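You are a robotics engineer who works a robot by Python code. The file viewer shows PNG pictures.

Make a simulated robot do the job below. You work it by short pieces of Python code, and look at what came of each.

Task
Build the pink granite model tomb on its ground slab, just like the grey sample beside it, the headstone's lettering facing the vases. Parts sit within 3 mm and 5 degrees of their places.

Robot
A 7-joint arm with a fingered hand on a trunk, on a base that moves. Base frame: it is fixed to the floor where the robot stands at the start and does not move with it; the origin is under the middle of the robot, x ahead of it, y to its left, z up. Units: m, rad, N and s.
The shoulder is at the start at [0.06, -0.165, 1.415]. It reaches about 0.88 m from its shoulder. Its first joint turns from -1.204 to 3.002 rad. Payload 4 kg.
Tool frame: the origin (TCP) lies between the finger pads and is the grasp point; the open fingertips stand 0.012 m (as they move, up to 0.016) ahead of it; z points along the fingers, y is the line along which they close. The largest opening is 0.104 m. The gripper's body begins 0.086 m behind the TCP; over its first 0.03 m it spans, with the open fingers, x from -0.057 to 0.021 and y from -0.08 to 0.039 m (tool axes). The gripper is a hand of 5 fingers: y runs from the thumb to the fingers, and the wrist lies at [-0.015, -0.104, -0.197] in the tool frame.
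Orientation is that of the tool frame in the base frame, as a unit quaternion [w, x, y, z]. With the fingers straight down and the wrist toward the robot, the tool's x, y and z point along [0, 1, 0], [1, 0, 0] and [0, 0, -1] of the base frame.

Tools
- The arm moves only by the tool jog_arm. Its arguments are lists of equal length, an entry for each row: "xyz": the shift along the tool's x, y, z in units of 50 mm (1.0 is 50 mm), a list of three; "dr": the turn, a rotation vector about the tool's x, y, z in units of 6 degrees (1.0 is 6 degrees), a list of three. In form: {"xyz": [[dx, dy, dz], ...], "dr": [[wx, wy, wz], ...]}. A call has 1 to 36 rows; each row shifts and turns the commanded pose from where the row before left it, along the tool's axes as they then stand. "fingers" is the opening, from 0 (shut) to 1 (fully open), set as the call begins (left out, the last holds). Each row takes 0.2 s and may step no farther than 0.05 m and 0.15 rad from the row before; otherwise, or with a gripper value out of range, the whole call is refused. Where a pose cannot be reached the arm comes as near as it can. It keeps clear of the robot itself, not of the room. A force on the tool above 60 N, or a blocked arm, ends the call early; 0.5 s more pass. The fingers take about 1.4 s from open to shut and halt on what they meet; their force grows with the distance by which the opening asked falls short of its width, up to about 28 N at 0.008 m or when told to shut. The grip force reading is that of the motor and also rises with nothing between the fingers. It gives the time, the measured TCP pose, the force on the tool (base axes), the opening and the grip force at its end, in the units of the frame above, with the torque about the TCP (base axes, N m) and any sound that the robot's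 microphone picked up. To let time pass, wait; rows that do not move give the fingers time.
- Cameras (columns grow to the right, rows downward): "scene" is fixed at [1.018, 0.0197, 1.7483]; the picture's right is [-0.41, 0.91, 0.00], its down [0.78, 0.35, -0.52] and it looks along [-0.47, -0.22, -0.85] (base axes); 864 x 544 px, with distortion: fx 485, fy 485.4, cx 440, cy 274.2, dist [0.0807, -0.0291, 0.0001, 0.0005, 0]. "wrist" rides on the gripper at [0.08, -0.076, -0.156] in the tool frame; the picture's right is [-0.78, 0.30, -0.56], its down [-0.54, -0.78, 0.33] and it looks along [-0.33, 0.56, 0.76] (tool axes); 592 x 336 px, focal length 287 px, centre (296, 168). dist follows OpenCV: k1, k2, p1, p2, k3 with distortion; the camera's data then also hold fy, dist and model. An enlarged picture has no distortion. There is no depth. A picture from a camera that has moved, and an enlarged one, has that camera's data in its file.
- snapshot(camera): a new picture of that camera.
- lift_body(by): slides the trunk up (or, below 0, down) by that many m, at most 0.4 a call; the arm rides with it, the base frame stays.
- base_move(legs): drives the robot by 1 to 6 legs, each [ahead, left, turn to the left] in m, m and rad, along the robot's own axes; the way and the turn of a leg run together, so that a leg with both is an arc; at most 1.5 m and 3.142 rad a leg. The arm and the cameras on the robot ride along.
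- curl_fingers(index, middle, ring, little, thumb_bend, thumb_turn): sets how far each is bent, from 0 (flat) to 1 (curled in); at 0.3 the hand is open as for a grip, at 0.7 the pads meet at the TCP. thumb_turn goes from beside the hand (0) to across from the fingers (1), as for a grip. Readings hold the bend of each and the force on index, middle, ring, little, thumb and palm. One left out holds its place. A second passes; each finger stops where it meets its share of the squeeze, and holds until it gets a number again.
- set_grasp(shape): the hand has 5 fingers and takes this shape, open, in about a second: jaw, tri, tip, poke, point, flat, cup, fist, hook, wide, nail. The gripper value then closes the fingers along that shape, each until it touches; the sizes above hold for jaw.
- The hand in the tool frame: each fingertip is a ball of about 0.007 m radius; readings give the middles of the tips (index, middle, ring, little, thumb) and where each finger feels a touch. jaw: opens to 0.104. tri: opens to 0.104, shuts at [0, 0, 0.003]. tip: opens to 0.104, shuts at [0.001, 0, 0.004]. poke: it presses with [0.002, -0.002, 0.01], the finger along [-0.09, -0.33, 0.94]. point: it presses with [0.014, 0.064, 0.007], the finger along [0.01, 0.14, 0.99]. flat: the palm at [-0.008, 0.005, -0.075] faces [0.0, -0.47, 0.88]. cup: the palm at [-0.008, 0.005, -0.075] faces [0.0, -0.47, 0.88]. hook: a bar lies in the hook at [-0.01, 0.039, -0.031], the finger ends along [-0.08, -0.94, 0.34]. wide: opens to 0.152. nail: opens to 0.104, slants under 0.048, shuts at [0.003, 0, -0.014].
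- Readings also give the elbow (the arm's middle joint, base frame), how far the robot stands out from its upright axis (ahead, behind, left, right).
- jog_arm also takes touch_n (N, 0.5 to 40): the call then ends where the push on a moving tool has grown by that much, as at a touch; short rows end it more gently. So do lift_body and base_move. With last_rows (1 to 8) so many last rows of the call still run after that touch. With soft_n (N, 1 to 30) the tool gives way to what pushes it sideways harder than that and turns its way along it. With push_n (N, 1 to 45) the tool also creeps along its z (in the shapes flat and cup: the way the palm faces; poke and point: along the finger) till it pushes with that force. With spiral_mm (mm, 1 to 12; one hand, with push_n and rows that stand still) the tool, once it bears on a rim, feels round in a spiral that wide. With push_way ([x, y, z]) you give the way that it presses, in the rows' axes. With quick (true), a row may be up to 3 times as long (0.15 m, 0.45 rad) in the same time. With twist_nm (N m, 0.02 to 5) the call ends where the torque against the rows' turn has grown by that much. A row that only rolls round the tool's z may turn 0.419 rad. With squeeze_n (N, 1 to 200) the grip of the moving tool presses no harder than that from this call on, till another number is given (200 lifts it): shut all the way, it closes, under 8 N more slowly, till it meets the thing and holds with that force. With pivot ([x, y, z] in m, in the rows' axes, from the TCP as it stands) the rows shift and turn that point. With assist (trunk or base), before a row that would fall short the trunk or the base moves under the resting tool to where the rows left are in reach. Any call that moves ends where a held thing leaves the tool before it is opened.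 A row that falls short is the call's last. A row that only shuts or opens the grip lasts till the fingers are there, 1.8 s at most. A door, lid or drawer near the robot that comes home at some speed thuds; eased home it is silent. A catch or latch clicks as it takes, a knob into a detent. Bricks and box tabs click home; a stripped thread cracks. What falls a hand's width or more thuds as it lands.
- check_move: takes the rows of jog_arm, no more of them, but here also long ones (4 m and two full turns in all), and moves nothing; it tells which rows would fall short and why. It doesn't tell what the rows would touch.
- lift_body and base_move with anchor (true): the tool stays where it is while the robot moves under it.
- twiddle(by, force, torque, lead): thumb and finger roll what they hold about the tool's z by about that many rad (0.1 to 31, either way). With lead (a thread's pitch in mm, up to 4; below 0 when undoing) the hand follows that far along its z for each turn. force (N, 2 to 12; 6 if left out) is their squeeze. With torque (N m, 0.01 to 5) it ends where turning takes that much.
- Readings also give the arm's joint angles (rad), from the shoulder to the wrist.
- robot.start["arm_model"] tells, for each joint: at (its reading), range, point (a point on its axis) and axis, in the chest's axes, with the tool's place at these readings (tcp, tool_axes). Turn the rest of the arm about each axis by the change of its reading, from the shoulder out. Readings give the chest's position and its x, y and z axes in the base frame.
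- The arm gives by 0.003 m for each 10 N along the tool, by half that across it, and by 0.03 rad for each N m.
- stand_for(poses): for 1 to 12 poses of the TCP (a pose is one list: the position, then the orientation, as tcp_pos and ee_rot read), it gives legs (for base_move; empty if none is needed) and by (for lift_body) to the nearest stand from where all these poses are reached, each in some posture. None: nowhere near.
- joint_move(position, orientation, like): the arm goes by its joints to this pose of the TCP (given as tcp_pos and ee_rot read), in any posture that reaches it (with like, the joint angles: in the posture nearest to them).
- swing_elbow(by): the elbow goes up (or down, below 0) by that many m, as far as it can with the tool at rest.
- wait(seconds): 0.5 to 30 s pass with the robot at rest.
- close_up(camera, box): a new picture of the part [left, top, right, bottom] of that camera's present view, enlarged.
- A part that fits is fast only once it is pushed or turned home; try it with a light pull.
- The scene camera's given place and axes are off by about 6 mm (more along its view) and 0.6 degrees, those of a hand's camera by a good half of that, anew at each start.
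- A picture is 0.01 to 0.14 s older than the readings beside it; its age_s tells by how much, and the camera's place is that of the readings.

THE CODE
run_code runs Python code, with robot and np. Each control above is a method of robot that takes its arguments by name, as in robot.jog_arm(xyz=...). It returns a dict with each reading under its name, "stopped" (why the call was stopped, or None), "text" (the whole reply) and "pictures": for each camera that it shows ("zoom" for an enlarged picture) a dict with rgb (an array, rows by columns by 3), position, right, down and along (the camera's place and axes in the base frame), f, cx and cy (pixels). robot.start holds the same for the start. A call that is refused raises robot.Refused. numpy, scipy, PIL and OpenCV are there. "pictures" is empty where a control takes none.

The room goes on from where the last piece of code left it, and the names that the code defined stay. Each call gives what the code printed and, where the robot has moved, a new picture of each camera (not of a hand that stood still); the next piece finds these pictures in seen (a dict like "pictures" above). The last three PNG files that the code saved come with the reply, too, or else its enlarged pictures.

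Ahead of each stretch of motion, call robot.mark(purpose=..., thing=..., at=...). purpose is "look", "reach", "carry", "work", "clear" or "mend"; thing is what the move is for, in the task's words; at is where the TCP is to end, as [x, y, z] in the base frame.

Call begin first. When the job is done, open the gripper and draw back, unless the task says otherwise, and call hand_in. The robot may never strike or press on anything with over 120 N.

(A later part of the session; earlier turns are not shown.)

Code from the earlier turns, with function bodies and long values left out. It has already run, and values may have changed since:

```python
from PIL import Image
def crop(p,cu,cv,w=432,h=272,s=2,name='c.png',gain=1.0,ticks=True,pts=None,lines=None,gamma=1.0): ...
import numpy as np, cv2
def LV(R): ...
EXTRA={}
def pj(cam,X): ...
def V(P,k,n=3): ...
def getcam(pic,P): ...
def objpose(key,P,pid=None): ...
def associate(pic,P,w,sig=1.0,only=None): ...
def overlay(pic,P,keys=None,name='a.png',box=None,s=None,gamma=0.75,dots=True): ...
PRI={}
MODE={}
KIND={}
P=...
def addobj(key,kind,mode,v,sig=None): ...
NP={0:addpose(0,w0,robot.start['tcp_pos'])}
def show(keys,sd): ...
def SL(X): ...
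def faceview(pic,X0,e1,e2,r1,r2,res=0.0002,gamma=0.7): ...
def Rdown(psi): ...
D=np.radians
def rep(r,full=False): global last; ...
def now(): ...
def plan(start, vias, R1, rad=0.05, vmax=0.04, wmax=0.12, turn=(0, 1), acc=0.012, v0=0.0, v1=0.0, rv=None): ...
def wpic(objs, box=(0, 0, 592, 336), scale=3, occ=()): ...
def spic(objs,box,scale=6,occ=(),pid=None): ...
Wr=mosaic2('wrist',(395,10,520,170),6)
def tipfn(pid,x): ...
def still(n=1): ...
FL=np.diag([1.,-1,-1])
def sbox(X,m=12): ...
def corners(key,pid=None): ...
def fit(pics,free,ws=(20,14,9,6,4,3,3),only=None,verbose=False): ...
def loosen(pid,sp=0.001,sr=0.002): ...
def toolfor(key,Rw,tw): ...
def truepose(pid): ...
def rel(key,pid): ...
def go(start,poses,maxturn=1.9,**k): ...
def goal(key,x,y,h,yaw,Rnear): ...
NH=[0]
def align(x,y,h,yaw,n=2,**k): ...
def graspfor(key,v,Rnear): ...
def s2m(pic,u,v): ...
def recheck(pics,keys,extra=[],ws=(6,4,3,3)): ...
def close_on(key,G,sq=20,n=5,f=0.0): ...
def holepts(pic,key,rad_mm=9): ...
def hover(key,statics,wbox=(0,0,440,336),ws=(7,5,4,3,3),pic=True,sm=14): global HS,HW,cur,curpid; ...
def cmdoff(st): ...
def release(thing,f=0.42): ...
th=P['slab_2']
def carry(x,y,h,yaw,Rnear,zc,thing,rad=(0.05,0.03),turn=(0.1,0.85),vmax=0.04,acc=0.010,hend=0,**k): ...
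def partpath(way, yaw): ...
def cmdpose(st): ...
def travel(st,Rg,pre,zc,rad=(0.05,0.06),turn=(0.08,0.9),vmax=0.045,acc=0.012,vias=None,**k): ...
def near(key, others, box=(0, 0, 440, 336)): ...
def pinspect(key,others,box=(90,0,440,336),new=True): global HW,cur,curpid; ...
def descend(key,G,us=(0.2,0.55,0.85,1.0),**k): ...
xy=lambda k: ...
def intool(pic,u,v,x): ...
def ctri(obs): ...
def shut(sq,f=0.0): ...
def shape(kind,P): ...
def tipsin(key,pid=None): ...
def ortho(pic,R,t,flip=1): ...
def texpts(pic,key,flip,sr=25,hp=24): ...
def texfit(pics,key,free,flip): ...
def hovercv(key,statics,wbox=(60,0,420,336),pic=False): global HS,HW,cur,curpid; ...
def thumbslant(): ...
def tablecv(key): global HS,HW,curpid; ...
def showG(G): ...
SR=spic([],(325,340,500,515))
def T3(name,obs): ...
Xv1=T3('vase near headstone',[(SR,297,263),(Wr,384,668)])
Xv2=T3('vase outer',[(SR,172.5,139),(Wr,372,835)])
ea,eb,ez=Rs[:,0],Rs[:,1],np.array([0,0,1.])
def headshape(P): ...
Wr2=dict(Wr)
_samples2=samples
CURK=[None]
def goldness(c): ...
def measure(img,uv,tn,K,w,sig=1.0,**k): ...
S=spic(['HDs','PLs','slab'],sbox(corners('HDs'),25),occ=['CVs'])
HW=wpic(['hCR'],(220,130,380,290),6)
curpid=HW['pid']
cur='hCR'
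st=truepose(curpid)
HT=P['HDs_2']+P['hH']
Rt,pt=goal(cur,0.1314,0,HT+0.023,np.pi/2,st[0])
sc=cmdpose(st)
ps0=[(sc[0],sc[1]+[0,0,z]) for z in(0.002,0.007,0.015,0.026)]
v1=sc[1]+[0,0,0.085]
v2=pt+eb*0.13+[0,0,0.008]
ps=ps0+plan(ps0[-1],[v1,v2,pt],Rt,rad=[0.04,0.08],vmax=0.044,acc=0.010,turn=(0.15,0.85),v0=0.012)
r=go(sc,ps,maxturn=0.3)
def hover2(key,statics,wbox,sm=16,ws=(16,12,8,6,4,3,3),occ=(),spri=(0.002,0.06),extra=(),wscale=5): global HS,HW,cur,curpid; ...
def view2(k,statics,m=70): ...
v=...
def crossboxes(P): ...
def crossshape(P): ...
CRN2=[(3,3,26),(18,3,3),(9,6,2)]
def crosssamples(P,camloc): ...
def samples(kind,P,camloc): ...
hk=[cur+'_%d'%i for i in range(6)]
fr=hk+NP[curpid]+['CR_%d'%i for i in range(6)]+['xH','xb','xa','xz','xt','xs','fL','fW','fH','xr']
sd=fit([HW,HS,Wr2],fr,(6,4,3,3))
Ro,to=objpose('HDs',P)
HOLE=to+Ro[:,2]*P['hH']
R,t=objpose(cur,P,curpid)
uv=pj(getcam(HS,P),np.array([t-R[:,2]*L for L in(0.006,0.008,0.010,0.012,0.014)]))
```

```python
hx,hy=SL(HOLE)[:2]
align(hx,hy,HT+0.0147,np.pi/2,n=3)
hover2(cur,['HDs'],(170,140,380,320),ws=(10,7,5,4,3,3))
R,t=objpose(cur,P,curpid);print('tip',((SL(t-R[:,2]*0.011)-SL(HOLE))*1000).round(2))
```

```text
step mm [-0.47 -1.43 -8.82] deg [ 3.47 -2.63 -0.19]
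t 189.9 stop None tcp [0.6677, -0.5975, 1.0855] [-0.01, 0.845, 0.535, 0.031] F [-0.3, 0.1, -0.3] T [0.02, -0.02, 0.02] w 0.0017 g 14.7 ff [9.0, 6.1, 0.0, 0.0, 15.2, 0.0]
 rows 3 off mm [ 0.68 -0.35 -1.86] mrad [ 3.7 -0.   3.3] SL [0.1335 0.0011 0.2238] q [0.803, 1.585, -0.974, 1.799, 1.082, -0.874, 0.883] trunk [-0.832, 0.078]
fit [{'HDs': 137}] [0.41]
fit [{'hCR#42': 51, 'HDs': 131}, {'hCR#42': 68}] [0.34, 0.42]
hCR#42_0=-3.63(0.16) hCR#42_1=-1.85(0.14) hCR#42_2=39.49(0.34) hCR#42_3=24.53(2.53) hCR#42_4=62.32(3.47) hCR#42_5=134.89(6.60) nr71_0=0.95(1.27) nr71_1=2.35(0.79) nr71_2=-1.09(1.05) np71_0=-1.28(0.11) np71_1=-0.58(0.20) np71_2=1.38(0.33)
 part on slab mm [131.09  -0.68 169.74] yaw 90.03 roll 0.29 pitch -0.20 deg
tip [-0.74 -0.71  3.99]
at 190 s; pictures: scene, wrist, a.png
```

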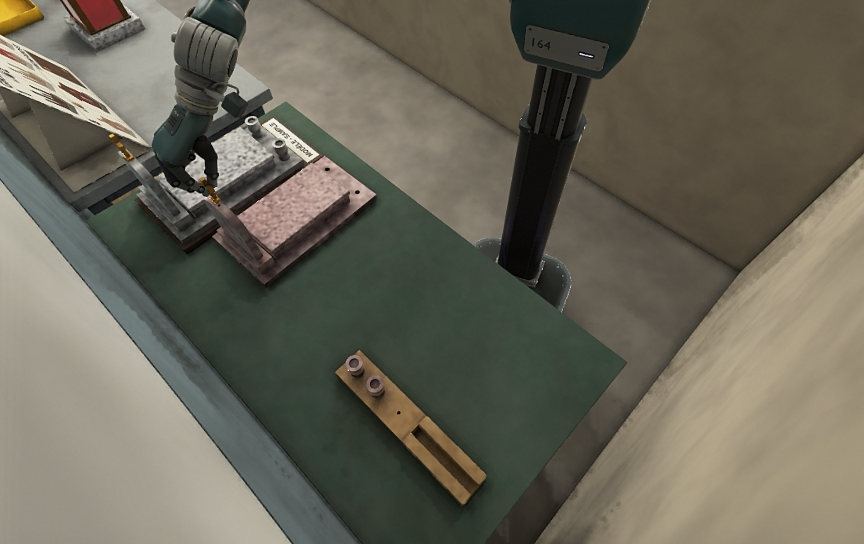

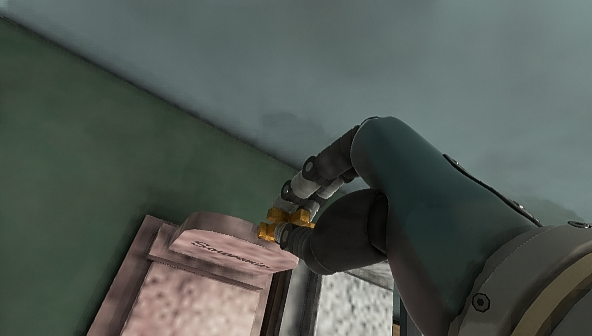

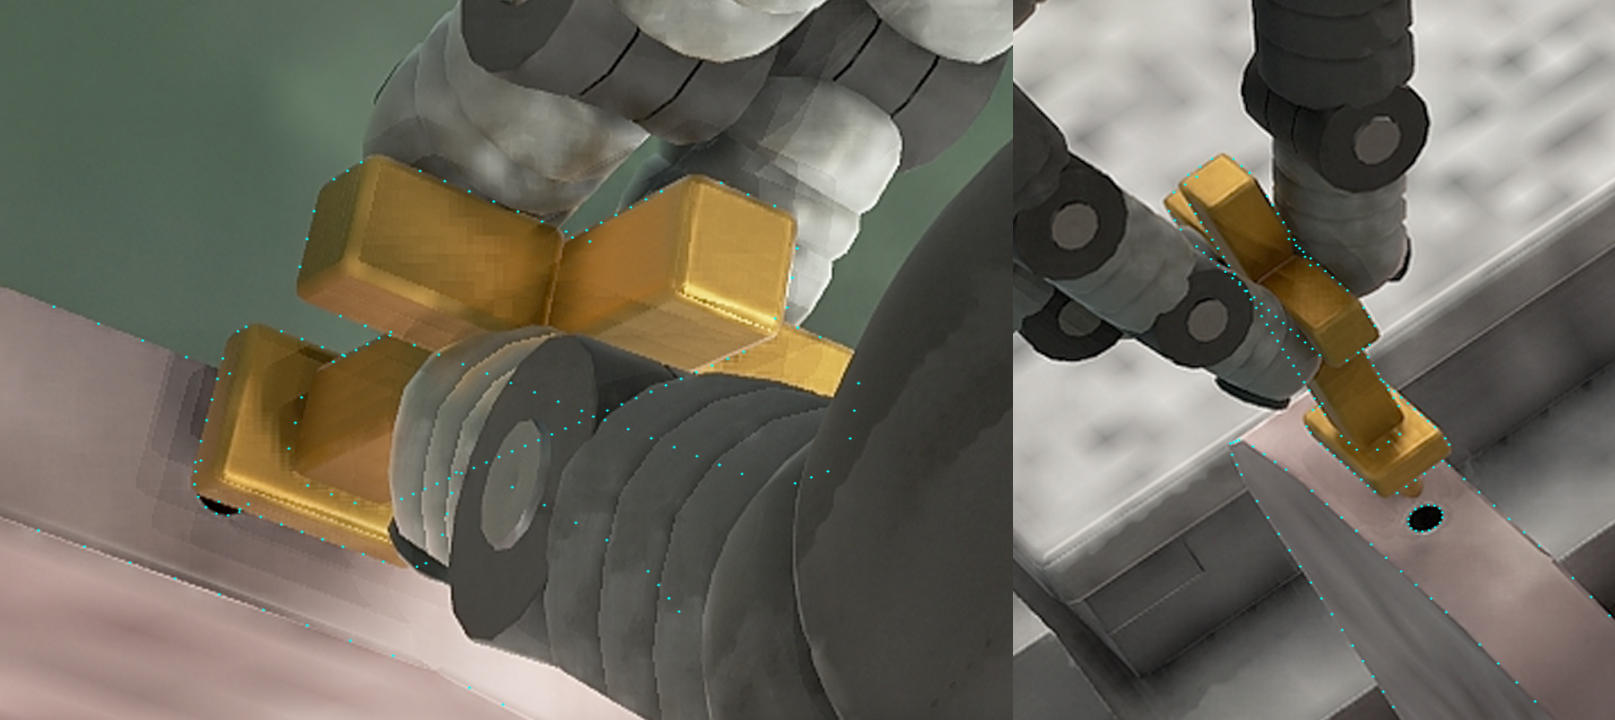

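```python
st=truepose(curpid);dxy=ea*0.0006+eb*0.0006
ps=[(st[0],st[1]+dxy-[0,0,z/1000]) for z in(0.8,2.3,3.8,5.3,7.5,10,12.5,14.2,15.5,16.5)]
r=go(st,ps,maxturn=0.2,touch_n=3.5)
hover2(cur,['HDs'],(170,140,380,320),ws=(10,7,5,4,3,3))
```

```text
t 192.8 stop stopped in row 10: the force on the tool changed by as much as was asked; the commanded pose now lies on the row's line, as far along as the tool got tcp [0.6689, -0.5978, 1.0708] [-0.01, 0.845, 0.535, 0.031] F [0.0, 0.2, 0.0] T [0.0, 0.0, -0.02] w 0.0018 g 14.9 ff [9.1, 6.1, 0.0, 0.0, 15.4, 0.0]
 rows 10 off mm [0.44 1.46 2.82] mrad [-1.  -2.2  0.4] SL [0.1331 0.0023 0.2115] q [0.782, 1.574, -0.99, 1.787, 1.058, -0.843, 0.902] trunk [-0.832, 0.078]
fit [{'HDs': 133}] [0.57]
fit [{'hCR#43': 53, 'HDs': 127}, {'hCR#43': 69}] [0.28, 0.29]
hCR#43_0=-3.54(0.16) hCR#43_1=-1.78(0.13) hCR#43_2=40.23(0.32) hCR#43_3=34.38(2.37) hCR#43_4=54.94(3.32) hCR#43_5=127.11(5.95) nr72_0=-0.60(1.28) nr72_1=2.19(0.79) nr72_2=-0.52(1.02) np72_0=-0.68(0.11) np72_1=-1.84(0.19) np72_2=-0.43(0.31)
 part on slab mm [131.69  -0.44 154.9 ] yaw 89.59 roll 0.81 pitch -0.57 deg
at 193 s; pictures: scene, wrist, a.png
```

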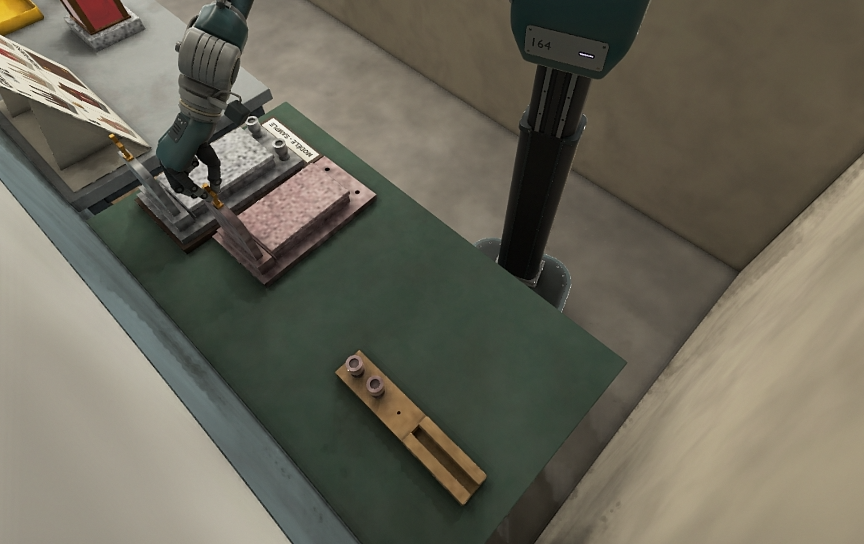

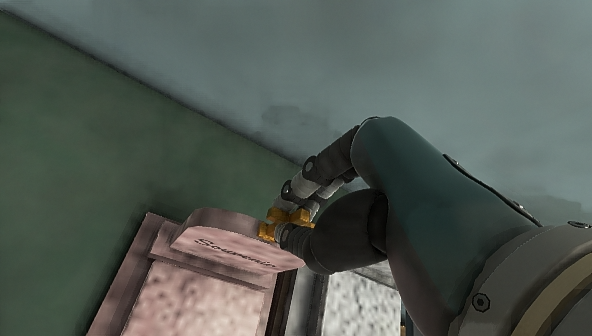

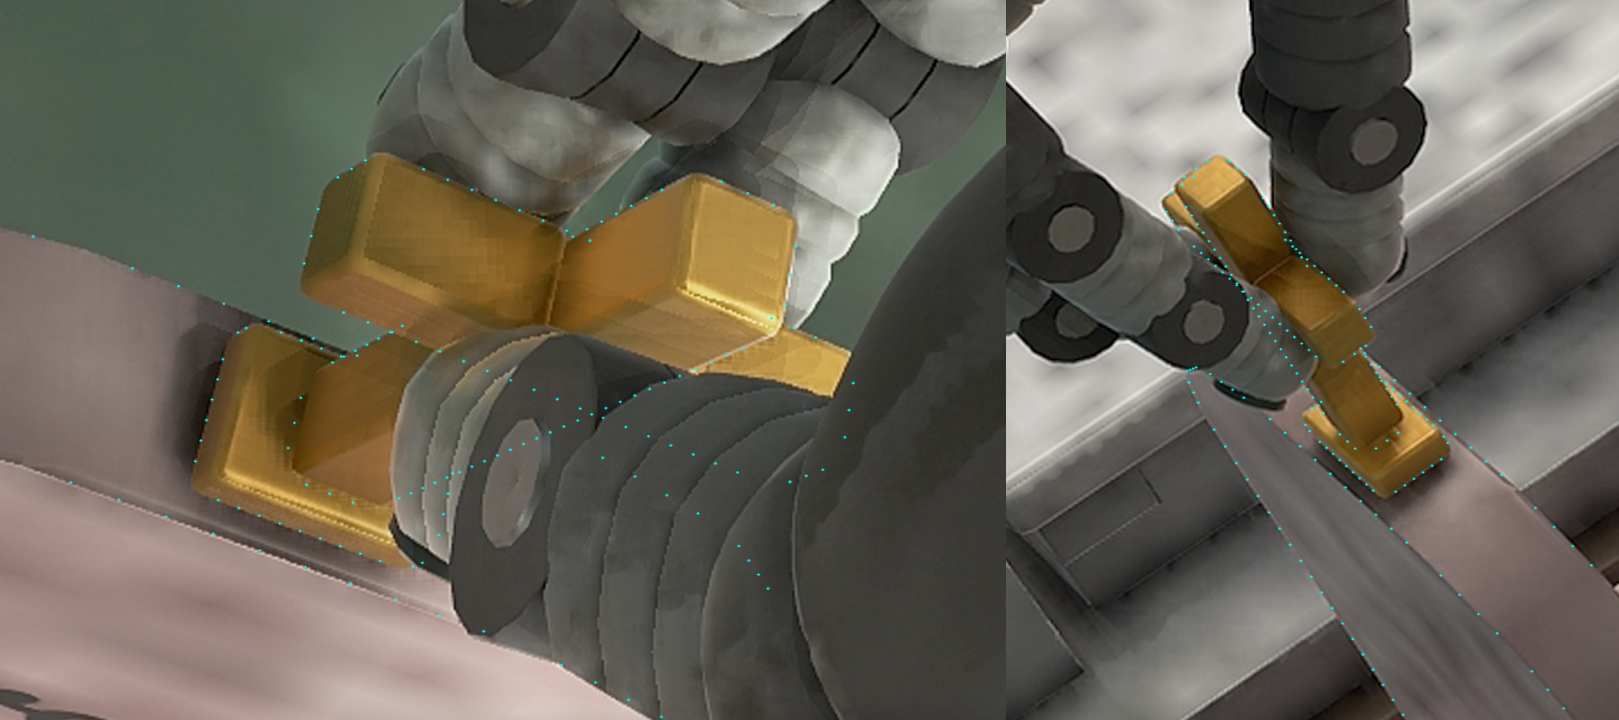

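```python
robot.mark(purpose='clear',thing='cross',at=(truepose(curpid)[1]+[0,0,0.04]).tolist())
r=rep(robot.jog_arm(**still(2),fingers=0.0,squeeze_n=3));print(r['fingertips'])
hover2(cur,['HDs'],(170,140,380,320),ws=(14,10,7,5,4,3,3))
```

```text
t 194.4 stop None tcp [0.669, -0.5973, 1.0707] [-0.01, 0.845, 0.534, 0.032] F [-0.2, 0.0, 1.6] T [0.0, 0.0, 0.0] w 0.0028 g 3.0 ff [2.8, 1.3, 0.0, 0.0, 4.5, 0.0]
[[0.0099, 0.006, 0.0044], [-0.0089, 0.0103, 0.0041], [-0.0249, -0.0058, -0.0622], [-0.0374, -0.0075, -0.068], [-0.0002, -0.011, 0.0028]]
fit [{'HDs': 129}] [0.52]
fit [{'hCR#44': 54, 'HDs': 120}, {'hCR#44': 73}] [0.25, 0.41]
hCR#44_0=-3.75(0.16) hCR#44_1=-1.72(0.14) hCR#44_2=40.03(0.34) hCR#44_3=23.58(2.34) hCR#44_4=69.40(3.20) hCR#44_5=149.60(5.97) nr73_0=-0.74(1.29) nr73_1=2.02(0.79) nr73_2=-0.51(1.11) np73_0=-0.69(0.11) np73_1=-1.78(0.20) np73_2=-0.44(0.34)
 part on slab mm [131.69  -0.25 154.96] yaw 90.84 roll 0.15 pitch 0.33 deg
at 194 s; pictures: scene, wrist, a.png
```

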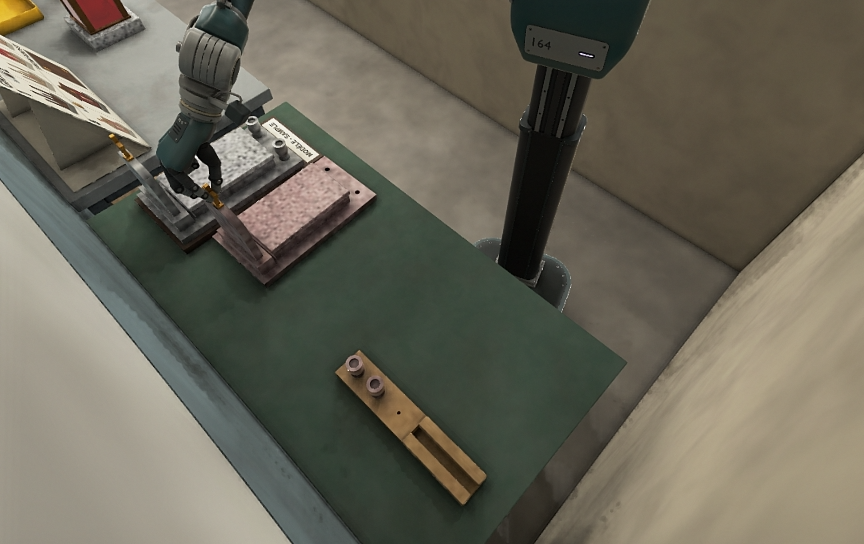

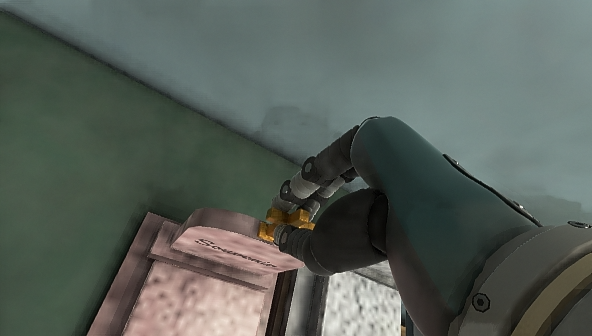

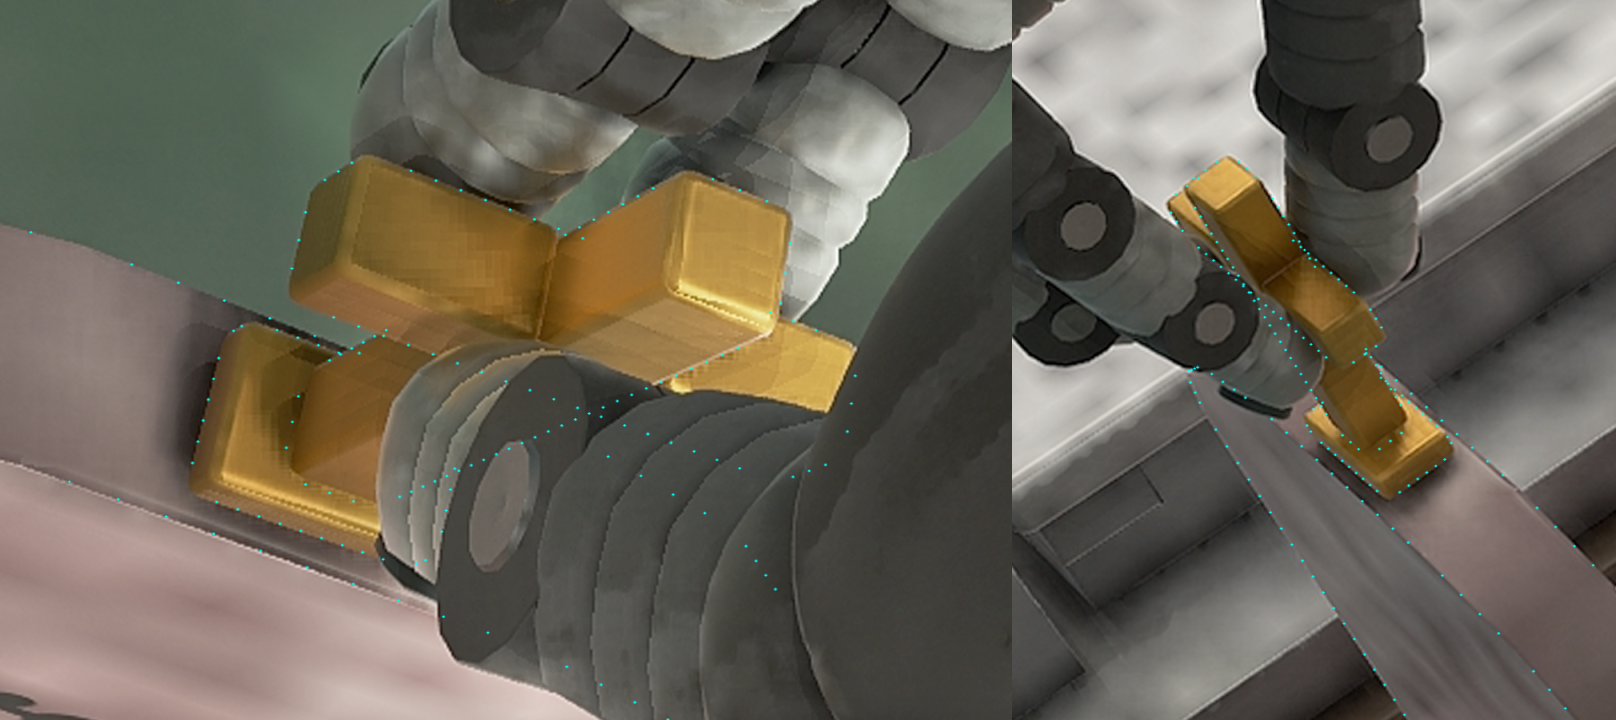

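```python
r=rep(robot.jog_arm(**still(1),fingers=0.46));print(r['fingertips'])
hover2(cur,['HDs'],(170,140,380,320),ws=(14,10,7,5,4,3,3))
```

```text
t 196.2 stop None tcp [0.6683, -0.5978, 1.0716] [-0.01, 0.845, 0.534, 0.032] F [-0.6, 0.6, -0.2] T [-0.01, 0.01, 0.03] w 0.0477 g 0.1 ff [0.0, 0.0, 0.0, 0.0, 0.0, 0.0]
[[0.0092, 0.0311, 0.0039], [-0.0088, 0.0305, 0.0039], [-0.0246, -0.0071, -0.0548], [-0.0352, -0.009, -0.0629], [-0.0006, -0.0319, 0.0027]]
fit [{'HDs': 93}] [0.92]
fit [{'hCR#45': 80, 'HDs': 111}, {'hCR#45': 71}] [0.26, 0.2]
hCR#45_0=-3.87(0.17) hCR#45_1=-1.84(0.15) hCR#45_2=39.21(0.38) hCR#45_3=19.18(2.30) hCR#45_4=64.08(2.93) hCR#45_5=147.68(5.15) nr74_0=-0.49(1.24) nr74_1=2.33(0.83) nr74_2=-0.97(1.29) np74_0=-0.94(0.13) np74_1=-1.62(0.19) np74_2=0.07(0.36)
 part on slab mm [131.75  -0.33 154.74] yaw 90.69 roll -0.06 pitch -0.02 deg
at 196 s; pictures: scene, wrist, a.png
```

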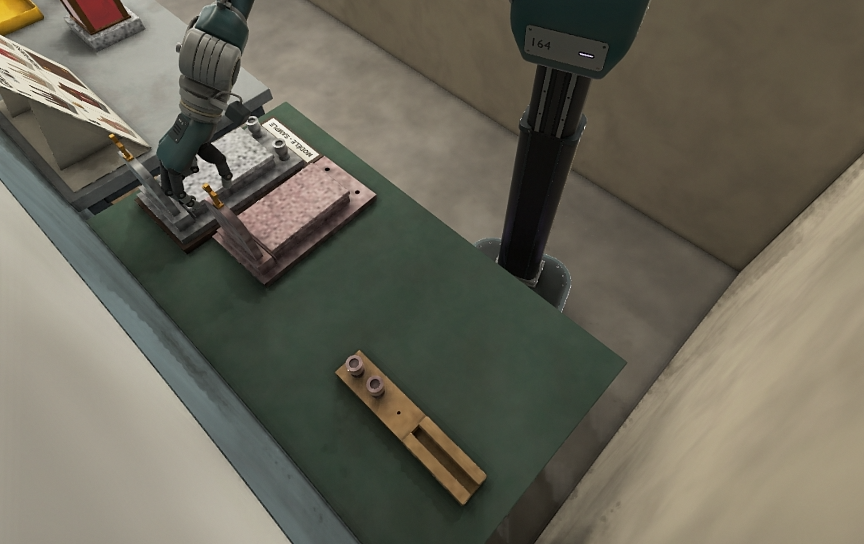

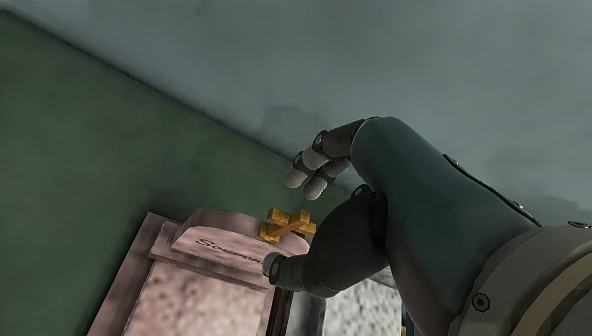

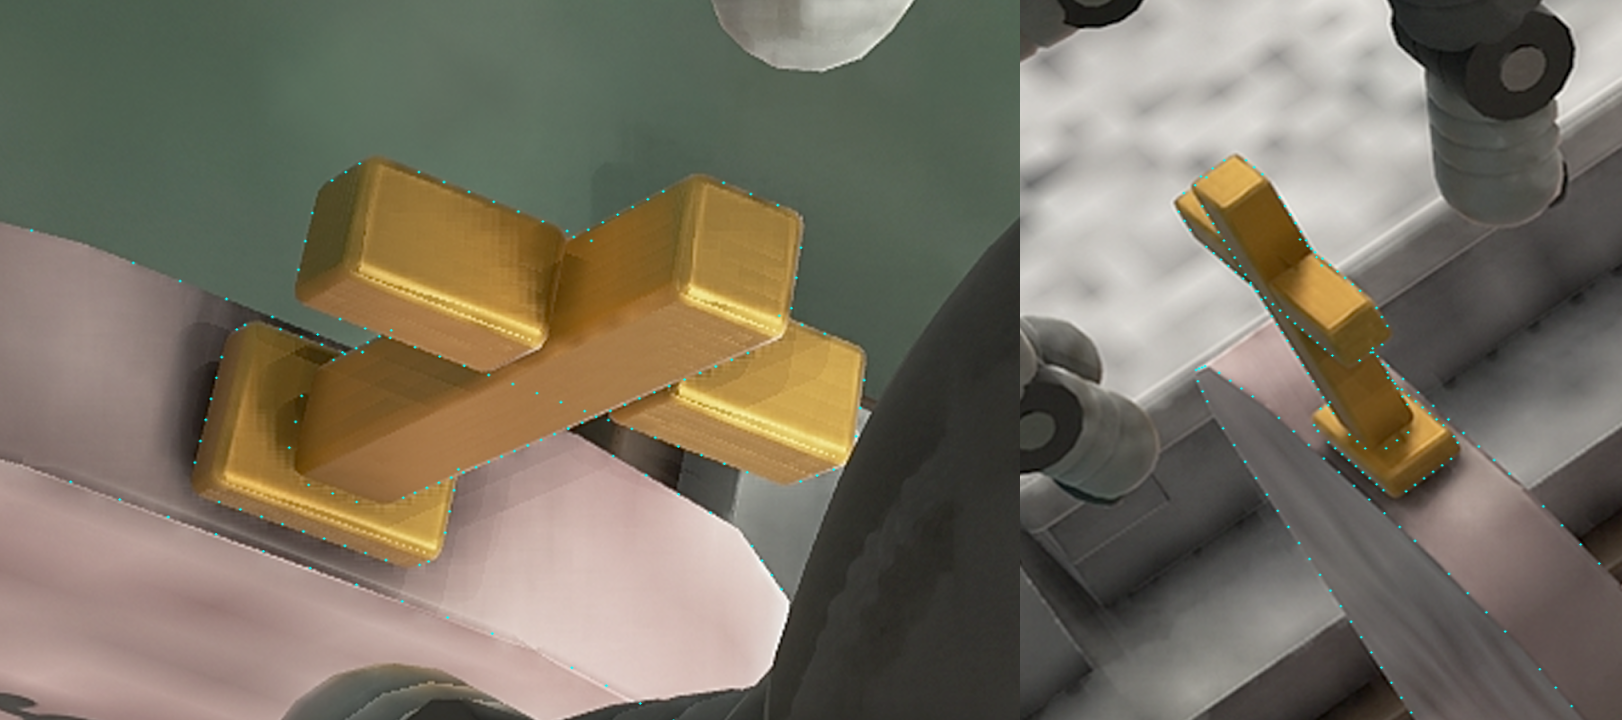

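```python
crosskey,crosspid=cur,curpid
VP=dict(vr0=0.013,vz1=0.003,vr2=0.010,vz2=0.008,vr3=0.0155,vz3=0.022,vr4=0.0135,vz4=0.037,vr5=0.015,vH=0.044,vri=0.0088)
for k,v in VP.items(): P[k]=v;PRI[k]=(v,0.002)
def vprof(P): return np.array([[0,P['vr0']],[P['vz1'],P['vr0']],[P['vz2'],P['vr2']],[P['vz3'],P['vr3']],[P['vz4'],P['vr4']],[P['vH'],P['vr5']]])
EXTRA['vase']=lambda P:(np.zeros((1,2,3)),[],[],[(-0.006,0.006,-0.006,0.006,0.0,P['vH']-0.012),(-0.015,0.015,-0.015,0.015,0.04,0.0400001)])
VIS=[False]
def vasesamples(P,camloc):
    pr=vprof(P);X=[];T=[];K=[];az=np.arctan2(camloc[1],camloc[0]);dist=np.hypot(*camloc[:2])
    a=az+(np.arange(32)+0.5)*np.pi/16;c,s=np.cos(a),np.sin(a)
    for z,r,k in[(pr[0,0],pr[0,1],0),(pr[1,0],pr[1,1],0),(pr[3,0],pr[3,1],0),(pr[5,0],pr[5,1],0),(P['vH'],P['vri'],0)]:
        X.append(np.stack([r*c,r*s,0*c+z],1));T.append(np.stack([-s,c,0*c],1));K.append(np.full(32,k))
    for i,n in enumerate((2,2,7,7,4)):
        (z0,r0),(z1,r1)=pr[i],pr[i+1];m=(r1-r0)/(z1-z0);cs=(r0+m*(camloc[2]-z0))/dist;u=(np.arange(n)+0.5)/n
        for sg in(1,-1):
            b=az+sg*np.arccos(np.clip(cs,-1,1));e=np.array([np.cos(b),np.sin(b),0]);x=(r0+(r1-r0)*u)[:,None]*e+np.outer(z0+(z1-z0)*u,[0,0,1])
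            if abs(cs)>0.97 and VIS[0]: x[:]=[0,0,0.015]
            t=m*e+[0,0,1];X.append(x);T.append(np.tile(t/np.linalg.norm(t),(n,1)));K.append(np.zeros(n,int))
    X=np.concatenate(X);T=np.concatenate(T);K=np.concatenate(K)
    if VIS[0]:
        dv=camloc-X;dv/=np.linalg.norm(dv,axis=1)[:,None];Q=X[:,None]+dv[:,None]*np.arange(0.0005,0.07,0.0005)[None,:,None]
        ins=(Q[...,2]>0)&(Q[...,2]<P['vH'])&(np.hypot(Q[...,0],Q[...,1])<np.interp(Q[...,2],pr[:,0],pr[:,1])-0.0002)
        hid=ins.any(1);hid[96:160]=False
        for j in(1,2):   # foot-top and belly rings count only where they form the outline
            sl=slice(32*j,32*j+32);Q2=X[sl,None]-dv[sl,None]*np.arange(0.0005,0.07,0.0005)[None,:,None]
            hid[sl]|=((Q2[...,2]>0)&(Q2[...,2]<P['vH'])&(np.hypot(Q2[...,0],Q2[...,1])<np.interp(Q2[...,2],pr[:,0],pr[:,1])-0.0002)).any(1)
        X[hid]=[0,0,0.015]
    return X,T,K
if '_assoc' not in globals(): _assoc=associate;_overlay=overlay
def associate(*a,**k):
    VIS[0]=True
    try: return _assoc(*a,**k)
    finally: VIS[0]=False
def overlay(*a,**k):
    VIS[0]=True
    try: return _overlay(*a,**k)
    finally: VIS[0]=False
cw=getcam(Wr,P)[1];dv=Xv1-cw;dv[2]=0;dv/=np.linalg.norm(dv);e1=np.cross(dv,ez)
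a=faceview(Wr,np.r_[Xv1[:2],P['zt']+0.0197],e1,ez,(-0.025,0.025),(-0.01,0.055),0.00009);Image.fromarray(a).save('c.png')
for k,X in(('V1',Xv1),('V2',Xv2)): addobj(k,'vase',('free',),[X[0],X[1],P['zt']+0.0197,0,0,0],[0.002,0.002,0.0004,0.004,0.004,0.001])
SR.update(objs=['V1','V2'],occ=[],A={});Wr2.update(objs=['V1'],occ=['V2'],A={})
fr=['V1_0','V1_1','V1_2','V2_0','V2_1','V2_2']+list(VP)
sd=fit([SR,Wr2],fr,(9,7,5,4,3,3));show(fr,sd);print(SL(objpose('V1',P)[1]),SL(objpose('V2',P)[1]))
overlay(SR,P,None,'a.png',box=(100,70,380,370));overlay(Wr2,P,None,'b.png',box=(150,590,450,830));
```

```text
fit [{'V1': 92, 'V2': 94}, {'V1': 123}] [0.15, 0.16]
V1_0=825.47(0.06) V1_1=-200.48(0.05) V1_2=880.17(0.14) V2_0=807.15(0.13) V2_1=-252.41(0.15) V2_2=880.10(0.40) vr0=12.99(0.08) vz1=3.97(0.40) vr2=9.72(0.23) vz2=8.43(0.57) vr3=14.88(0.13) vz3=23.50(0.51) vr4=13.56(0.18) vz4=36.64(1.10) vr5=14.94(0.05) vH=44.03(0.14) vri=8.84(0.05)
[0.1622 0.4266 0.0198] [0.1605 0.3715 0.0197]
at 196 s; pictures: c.png, a.png, b.png
```

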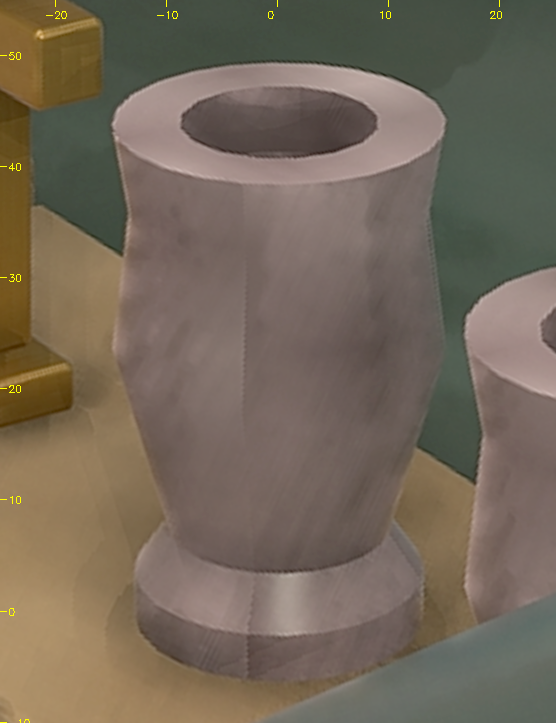

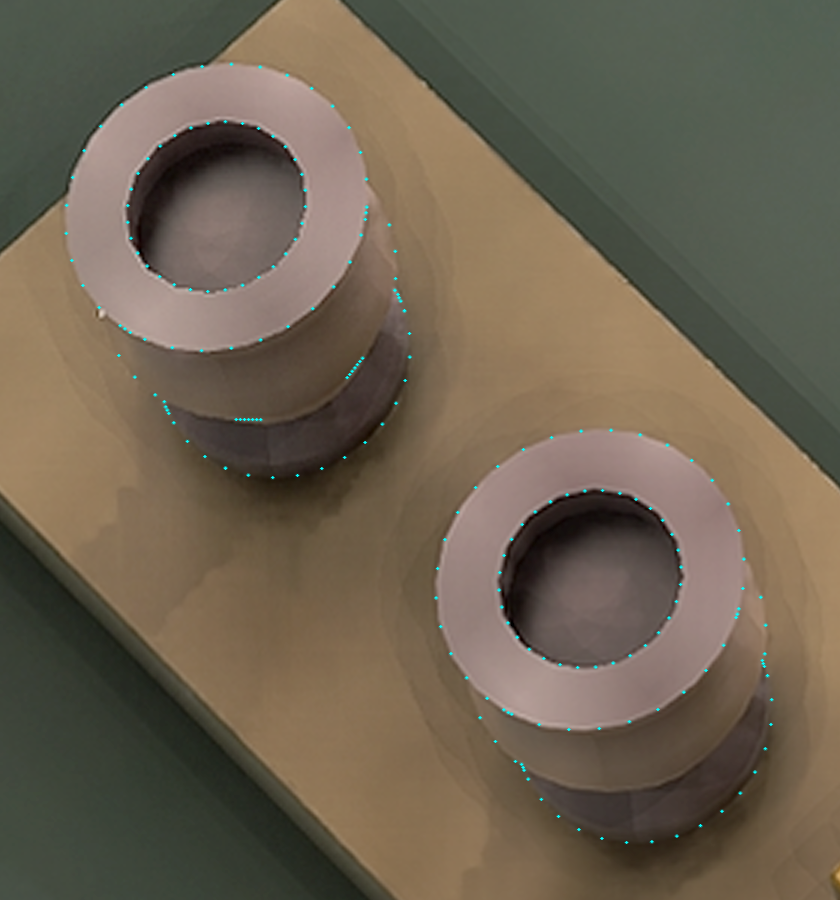

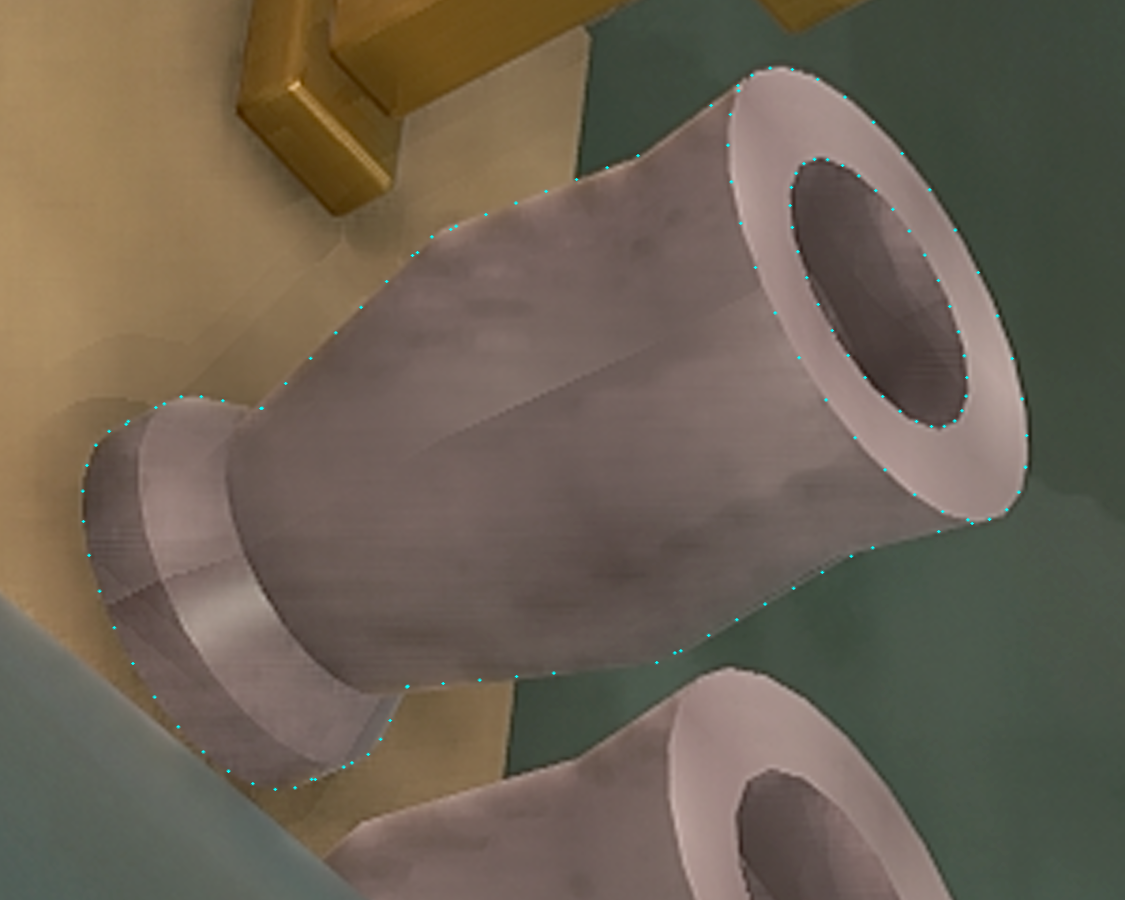

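```python
def vasegrasp(key,psi,zg=0.0335):
    R=Rdown(th+psi);to=objpose(key,P)[1];off=np.array([-0.0002,0.0008,zg+0.0033]);return R,to-R@off,off
Rg,g,offV=vasegrasp('V1',D(45));print(SL(g),Rg[:,1]@ea,Rg[:,1]@eb)
st=truepose(curpid);sc=cmdpose(st);pre=g+[0,0,0.034]
robot.mark(purpose='reach',thing='vase',at=g.tolist())
v1=sc[1]+[0,0,0.034]+eb*0.012;v2=v1+eb*0.07;v3=pre+[0,0,0.035]-eb*0.02
ps=plan(sc,[v1,v2,v3,pre],Rg,rad=[0.02,0.035,0.03],vmax=0.046,acc=0.012,turn=(0.25,0.9))
print([(SL(p)*1000).round().tolist() for R,p in ps])
r=go(sc,ps,maxturn=1.0)
def vlook(key,occ,box=(190,130,400,336)):
    global HW,curpid
    HW=wpic([key],box,5,occ=occ);curpid=HW['pid'];loosen(curpid,0.0008,0.002)
    sd=fit([HW],NP[curpid],(16,12,8,6,4,3));R,t=truepose(curpid);Ro,to=objpose(key,P)
    print('part in tool',(R.T@(to-t)*1000).round(2),'np',(V(P,'np%s_'%curpid)*1000).round(2));overlay(HW,P,None,'a.png');tipsin(key)
vlook('V1',[])
```

```text
[0.1615 0.4261 0.0566] 0.7071689401459064 0.70704461676256
 commanded - true mm [-0.1   0.26  0.46] mrad [-1.7 -2.6  0.4]
[[133.0, 3.0, 217.0], [133.0, 10.0, 233.0], [133.0, 36.0, 244.0], [133.0, 76.0, 242.0], [136.0, 119.0, 231.0], [140.0, 159.0, 216.0], [143.0, 194.0, 204.0], [146.0, 225.0, 192.0], [148.0, 255.0, 181.0], [151.0, 284.0, 170.0], [154.0, 316.0, 159.0], [157.0, 354.0, 145.0], [160.0, 391.0, 130.0], [161.0, 413.0, 112.0], [161.0, 423.0, 97.0], [161.0, 426.0, 91.0]]
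t 200.0 stop None tcp [0.8243, -0.2018, 0.9487] [-0.002, 0.521, 0.853, 0.001] F [0.2, -0.2, 0.7] T [0.02, 0.0, -0.01] w 0.0477 g 0.1 ff [0.0, 0.0, 0.0, 0.1, 0.1, 0.0]
 rows 16 off mm [-0.19 -1.32 -1.31] mrad [ 6.6  1.1 -0.9] SL [0.1617 0.4248 0.0892] q [0.97, 0.574, -1.159, 1.349, 0.916, -0.883, 0.271] trunk [-0.832, 0.078]
fit [{'V1': 113}] [0.28]
part in tool [-0.45  0.98 69.24] np [-0.02  1.01 -0.24]
tips in part frame [[22.4, 21.9, 65.5], [30.1, 5.7, 65.4], [4.0, -26.0, 123.9], [8.1, -36.5, 131.2], [-29.1, -15.6, 66.5]]
at 200 s; pictures: scene, wrist, a.png
```

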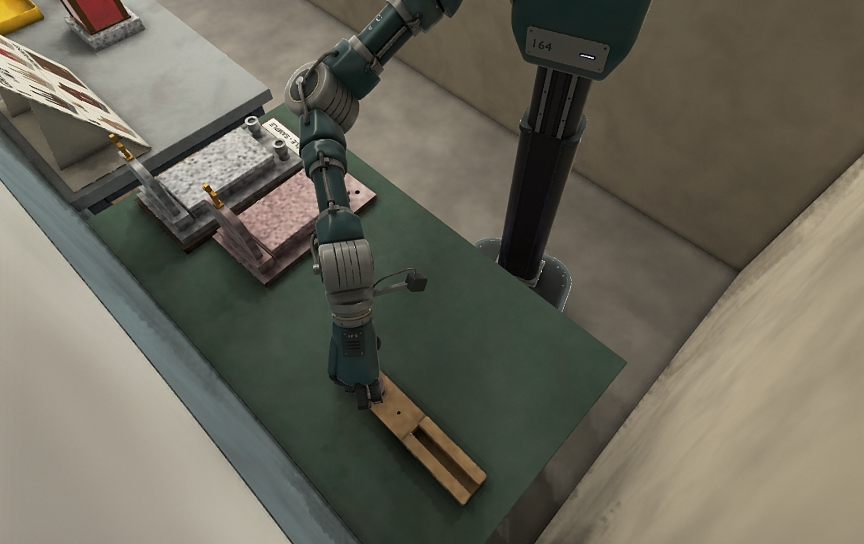

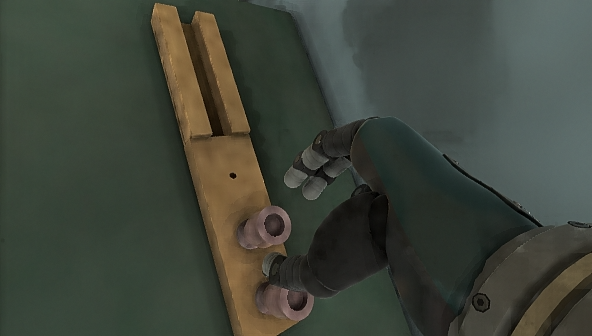

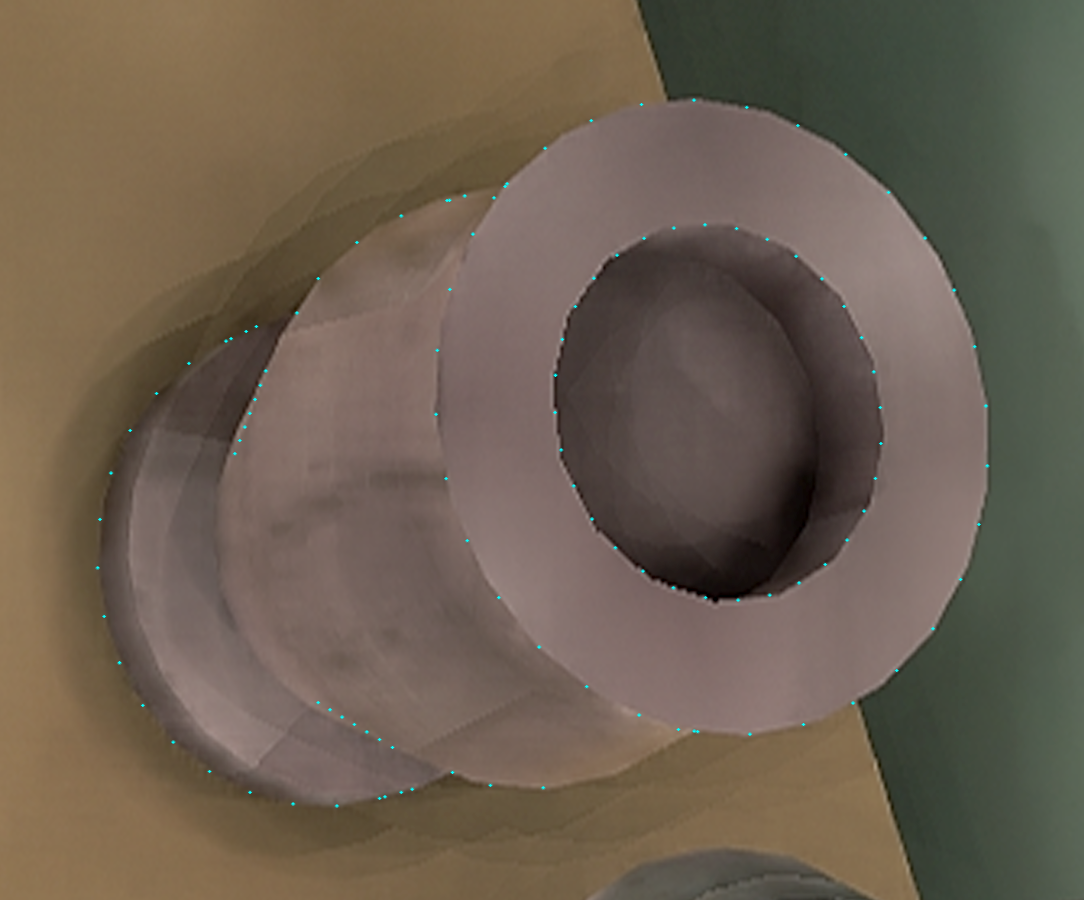

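```python
def vpick(key,psi,hname):
    global cur,curpid,HW
    st=truepose(curpid);Rg,g,_=vasegrasp(key,psi)
    ps=[(st[0],np.r_[st[1][:2]+(g-st[1])[:2]*0.6*min(1,2*u),st[1][2]+(g[2]-st[1][2])*u]) for u in(0.2,0.55,0.85,1.0)]
    go(st,ps,maxturn=0.2);vlook(key,[])
    R,t=truepose(curpid);Ro,to=objpose(key,P);e=R.T@(to-t)-offV
    assert np.linalg.norm(e[:2])<0.003 and abs(e[2])<0.003,e
    r=rep(robot.jog_arm(**still(1),fingers=0.0,squeeze_n=14))
    if r['finger forces'][4]<6: r=rep(robot.jog_arm(**still(2)))
    print(r.get('touch'),r['fingertips'])
    hk=addobj(hname,'vase',('hand',FL),np.r_[R.T@(to-t),0,0,0],[0.002]*3+[0.03,0.03,0.0001])
    HW=wpic([hname],(210,130,380,300),6);curpid=HW['pid'];loosen(curpid,0.0008,0.002)
    sd=fit([HW],hk,(16,12,8,6,4,3));show(hk,sd);cur=hname;rel(cur,curpid);overlay(HW,P,None,'a.png');tipsin(hname)
vpick('V1',D(45),'hV1')
```

```text
t 201.7 stop None tcp [0.8236, -0.2013, 0.9181] [-0.002, 0.521, 0.853, 0.002] F [0.8, 0.1, 0.4] T [-0.01, -0.01, -0.06] w 0.0477 g 0.1 ff [0.0, 0.0, 0.0, 0.1, 0.1, 0.1]
 rows 4 off mm [-0.6   0.15  1.49] mrad [ 2.   0.5 -1.5] SL [0.1608 0.426  0.0581] q [0.93, 0.546, -1.166, 1.288, 0.895, -0.822, 0.25] trunk [-0.832, 0.078]
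fit [{'V1': 117}] [0.29]
part in tool [-1.4   1.17 38.12] np [-0.15  0.58 -0.17]
tips in part frame [[21.8, 22.8, 34.4], [29.5, 6.5, 34.2], [3.3, -25.1, 92.7], [7.5, -35.7, 100.0], [-29.7, -14.7, 35.3]]
t 203.6 stop None tcp [0.8235, -0.2015, 0.9179] [-0.002, 0.521, 0.853, 0.001] F [0.3, 1.1, -0.2] T [-0.03, 0.0, 0.02] w 0.023 g 13.9 ff [6.3, 7.1, 0.0, 0.0, 12.3, 0.1]
[[0.0061, 0.0142, 0.0041], [-0.0073, 0.0139, 0.0039], None, None, [-0.0007, -0.0143, 0.0031]] [[0.0088, 0.0181, 0.0042], [-0.0091, 0.0179, 0.0036], [-0.0247, -0.0071, -0.0613], [-0.0362, -0.0071, -0.0674], [-0.0004, -0.0192, 0.0035]]
fit [{'hV1': 93}] [0.48]
hV1_0=-2.01(0.19) hV1_1=1.66(0.22) hV1_2=38.52(0.40) hV1_3=-3.19(3.27) hV1_4=19.69(3.17) hV1_5=-0.00(0.10)
 part on slab mm [163.27 425.79   3.47] yaw 134.86 roll -0.32 pitch 0.66 deg
tips in part frame [[10.1, -16.5, 34.5], [-7.8, -16.4, 34.7], [-24.7, 8.4, 99.4], [-36.3, 8.4, 105.3], [0.9, 20.7, 35.1]]
touch in part frame [[7.4, -12.6, 34.5], [-6.0, -12.3, 34.5], None, None, [0.6, 15.8, 35.5]]
at 204 s; pictures: scene, wrist, a.png
```

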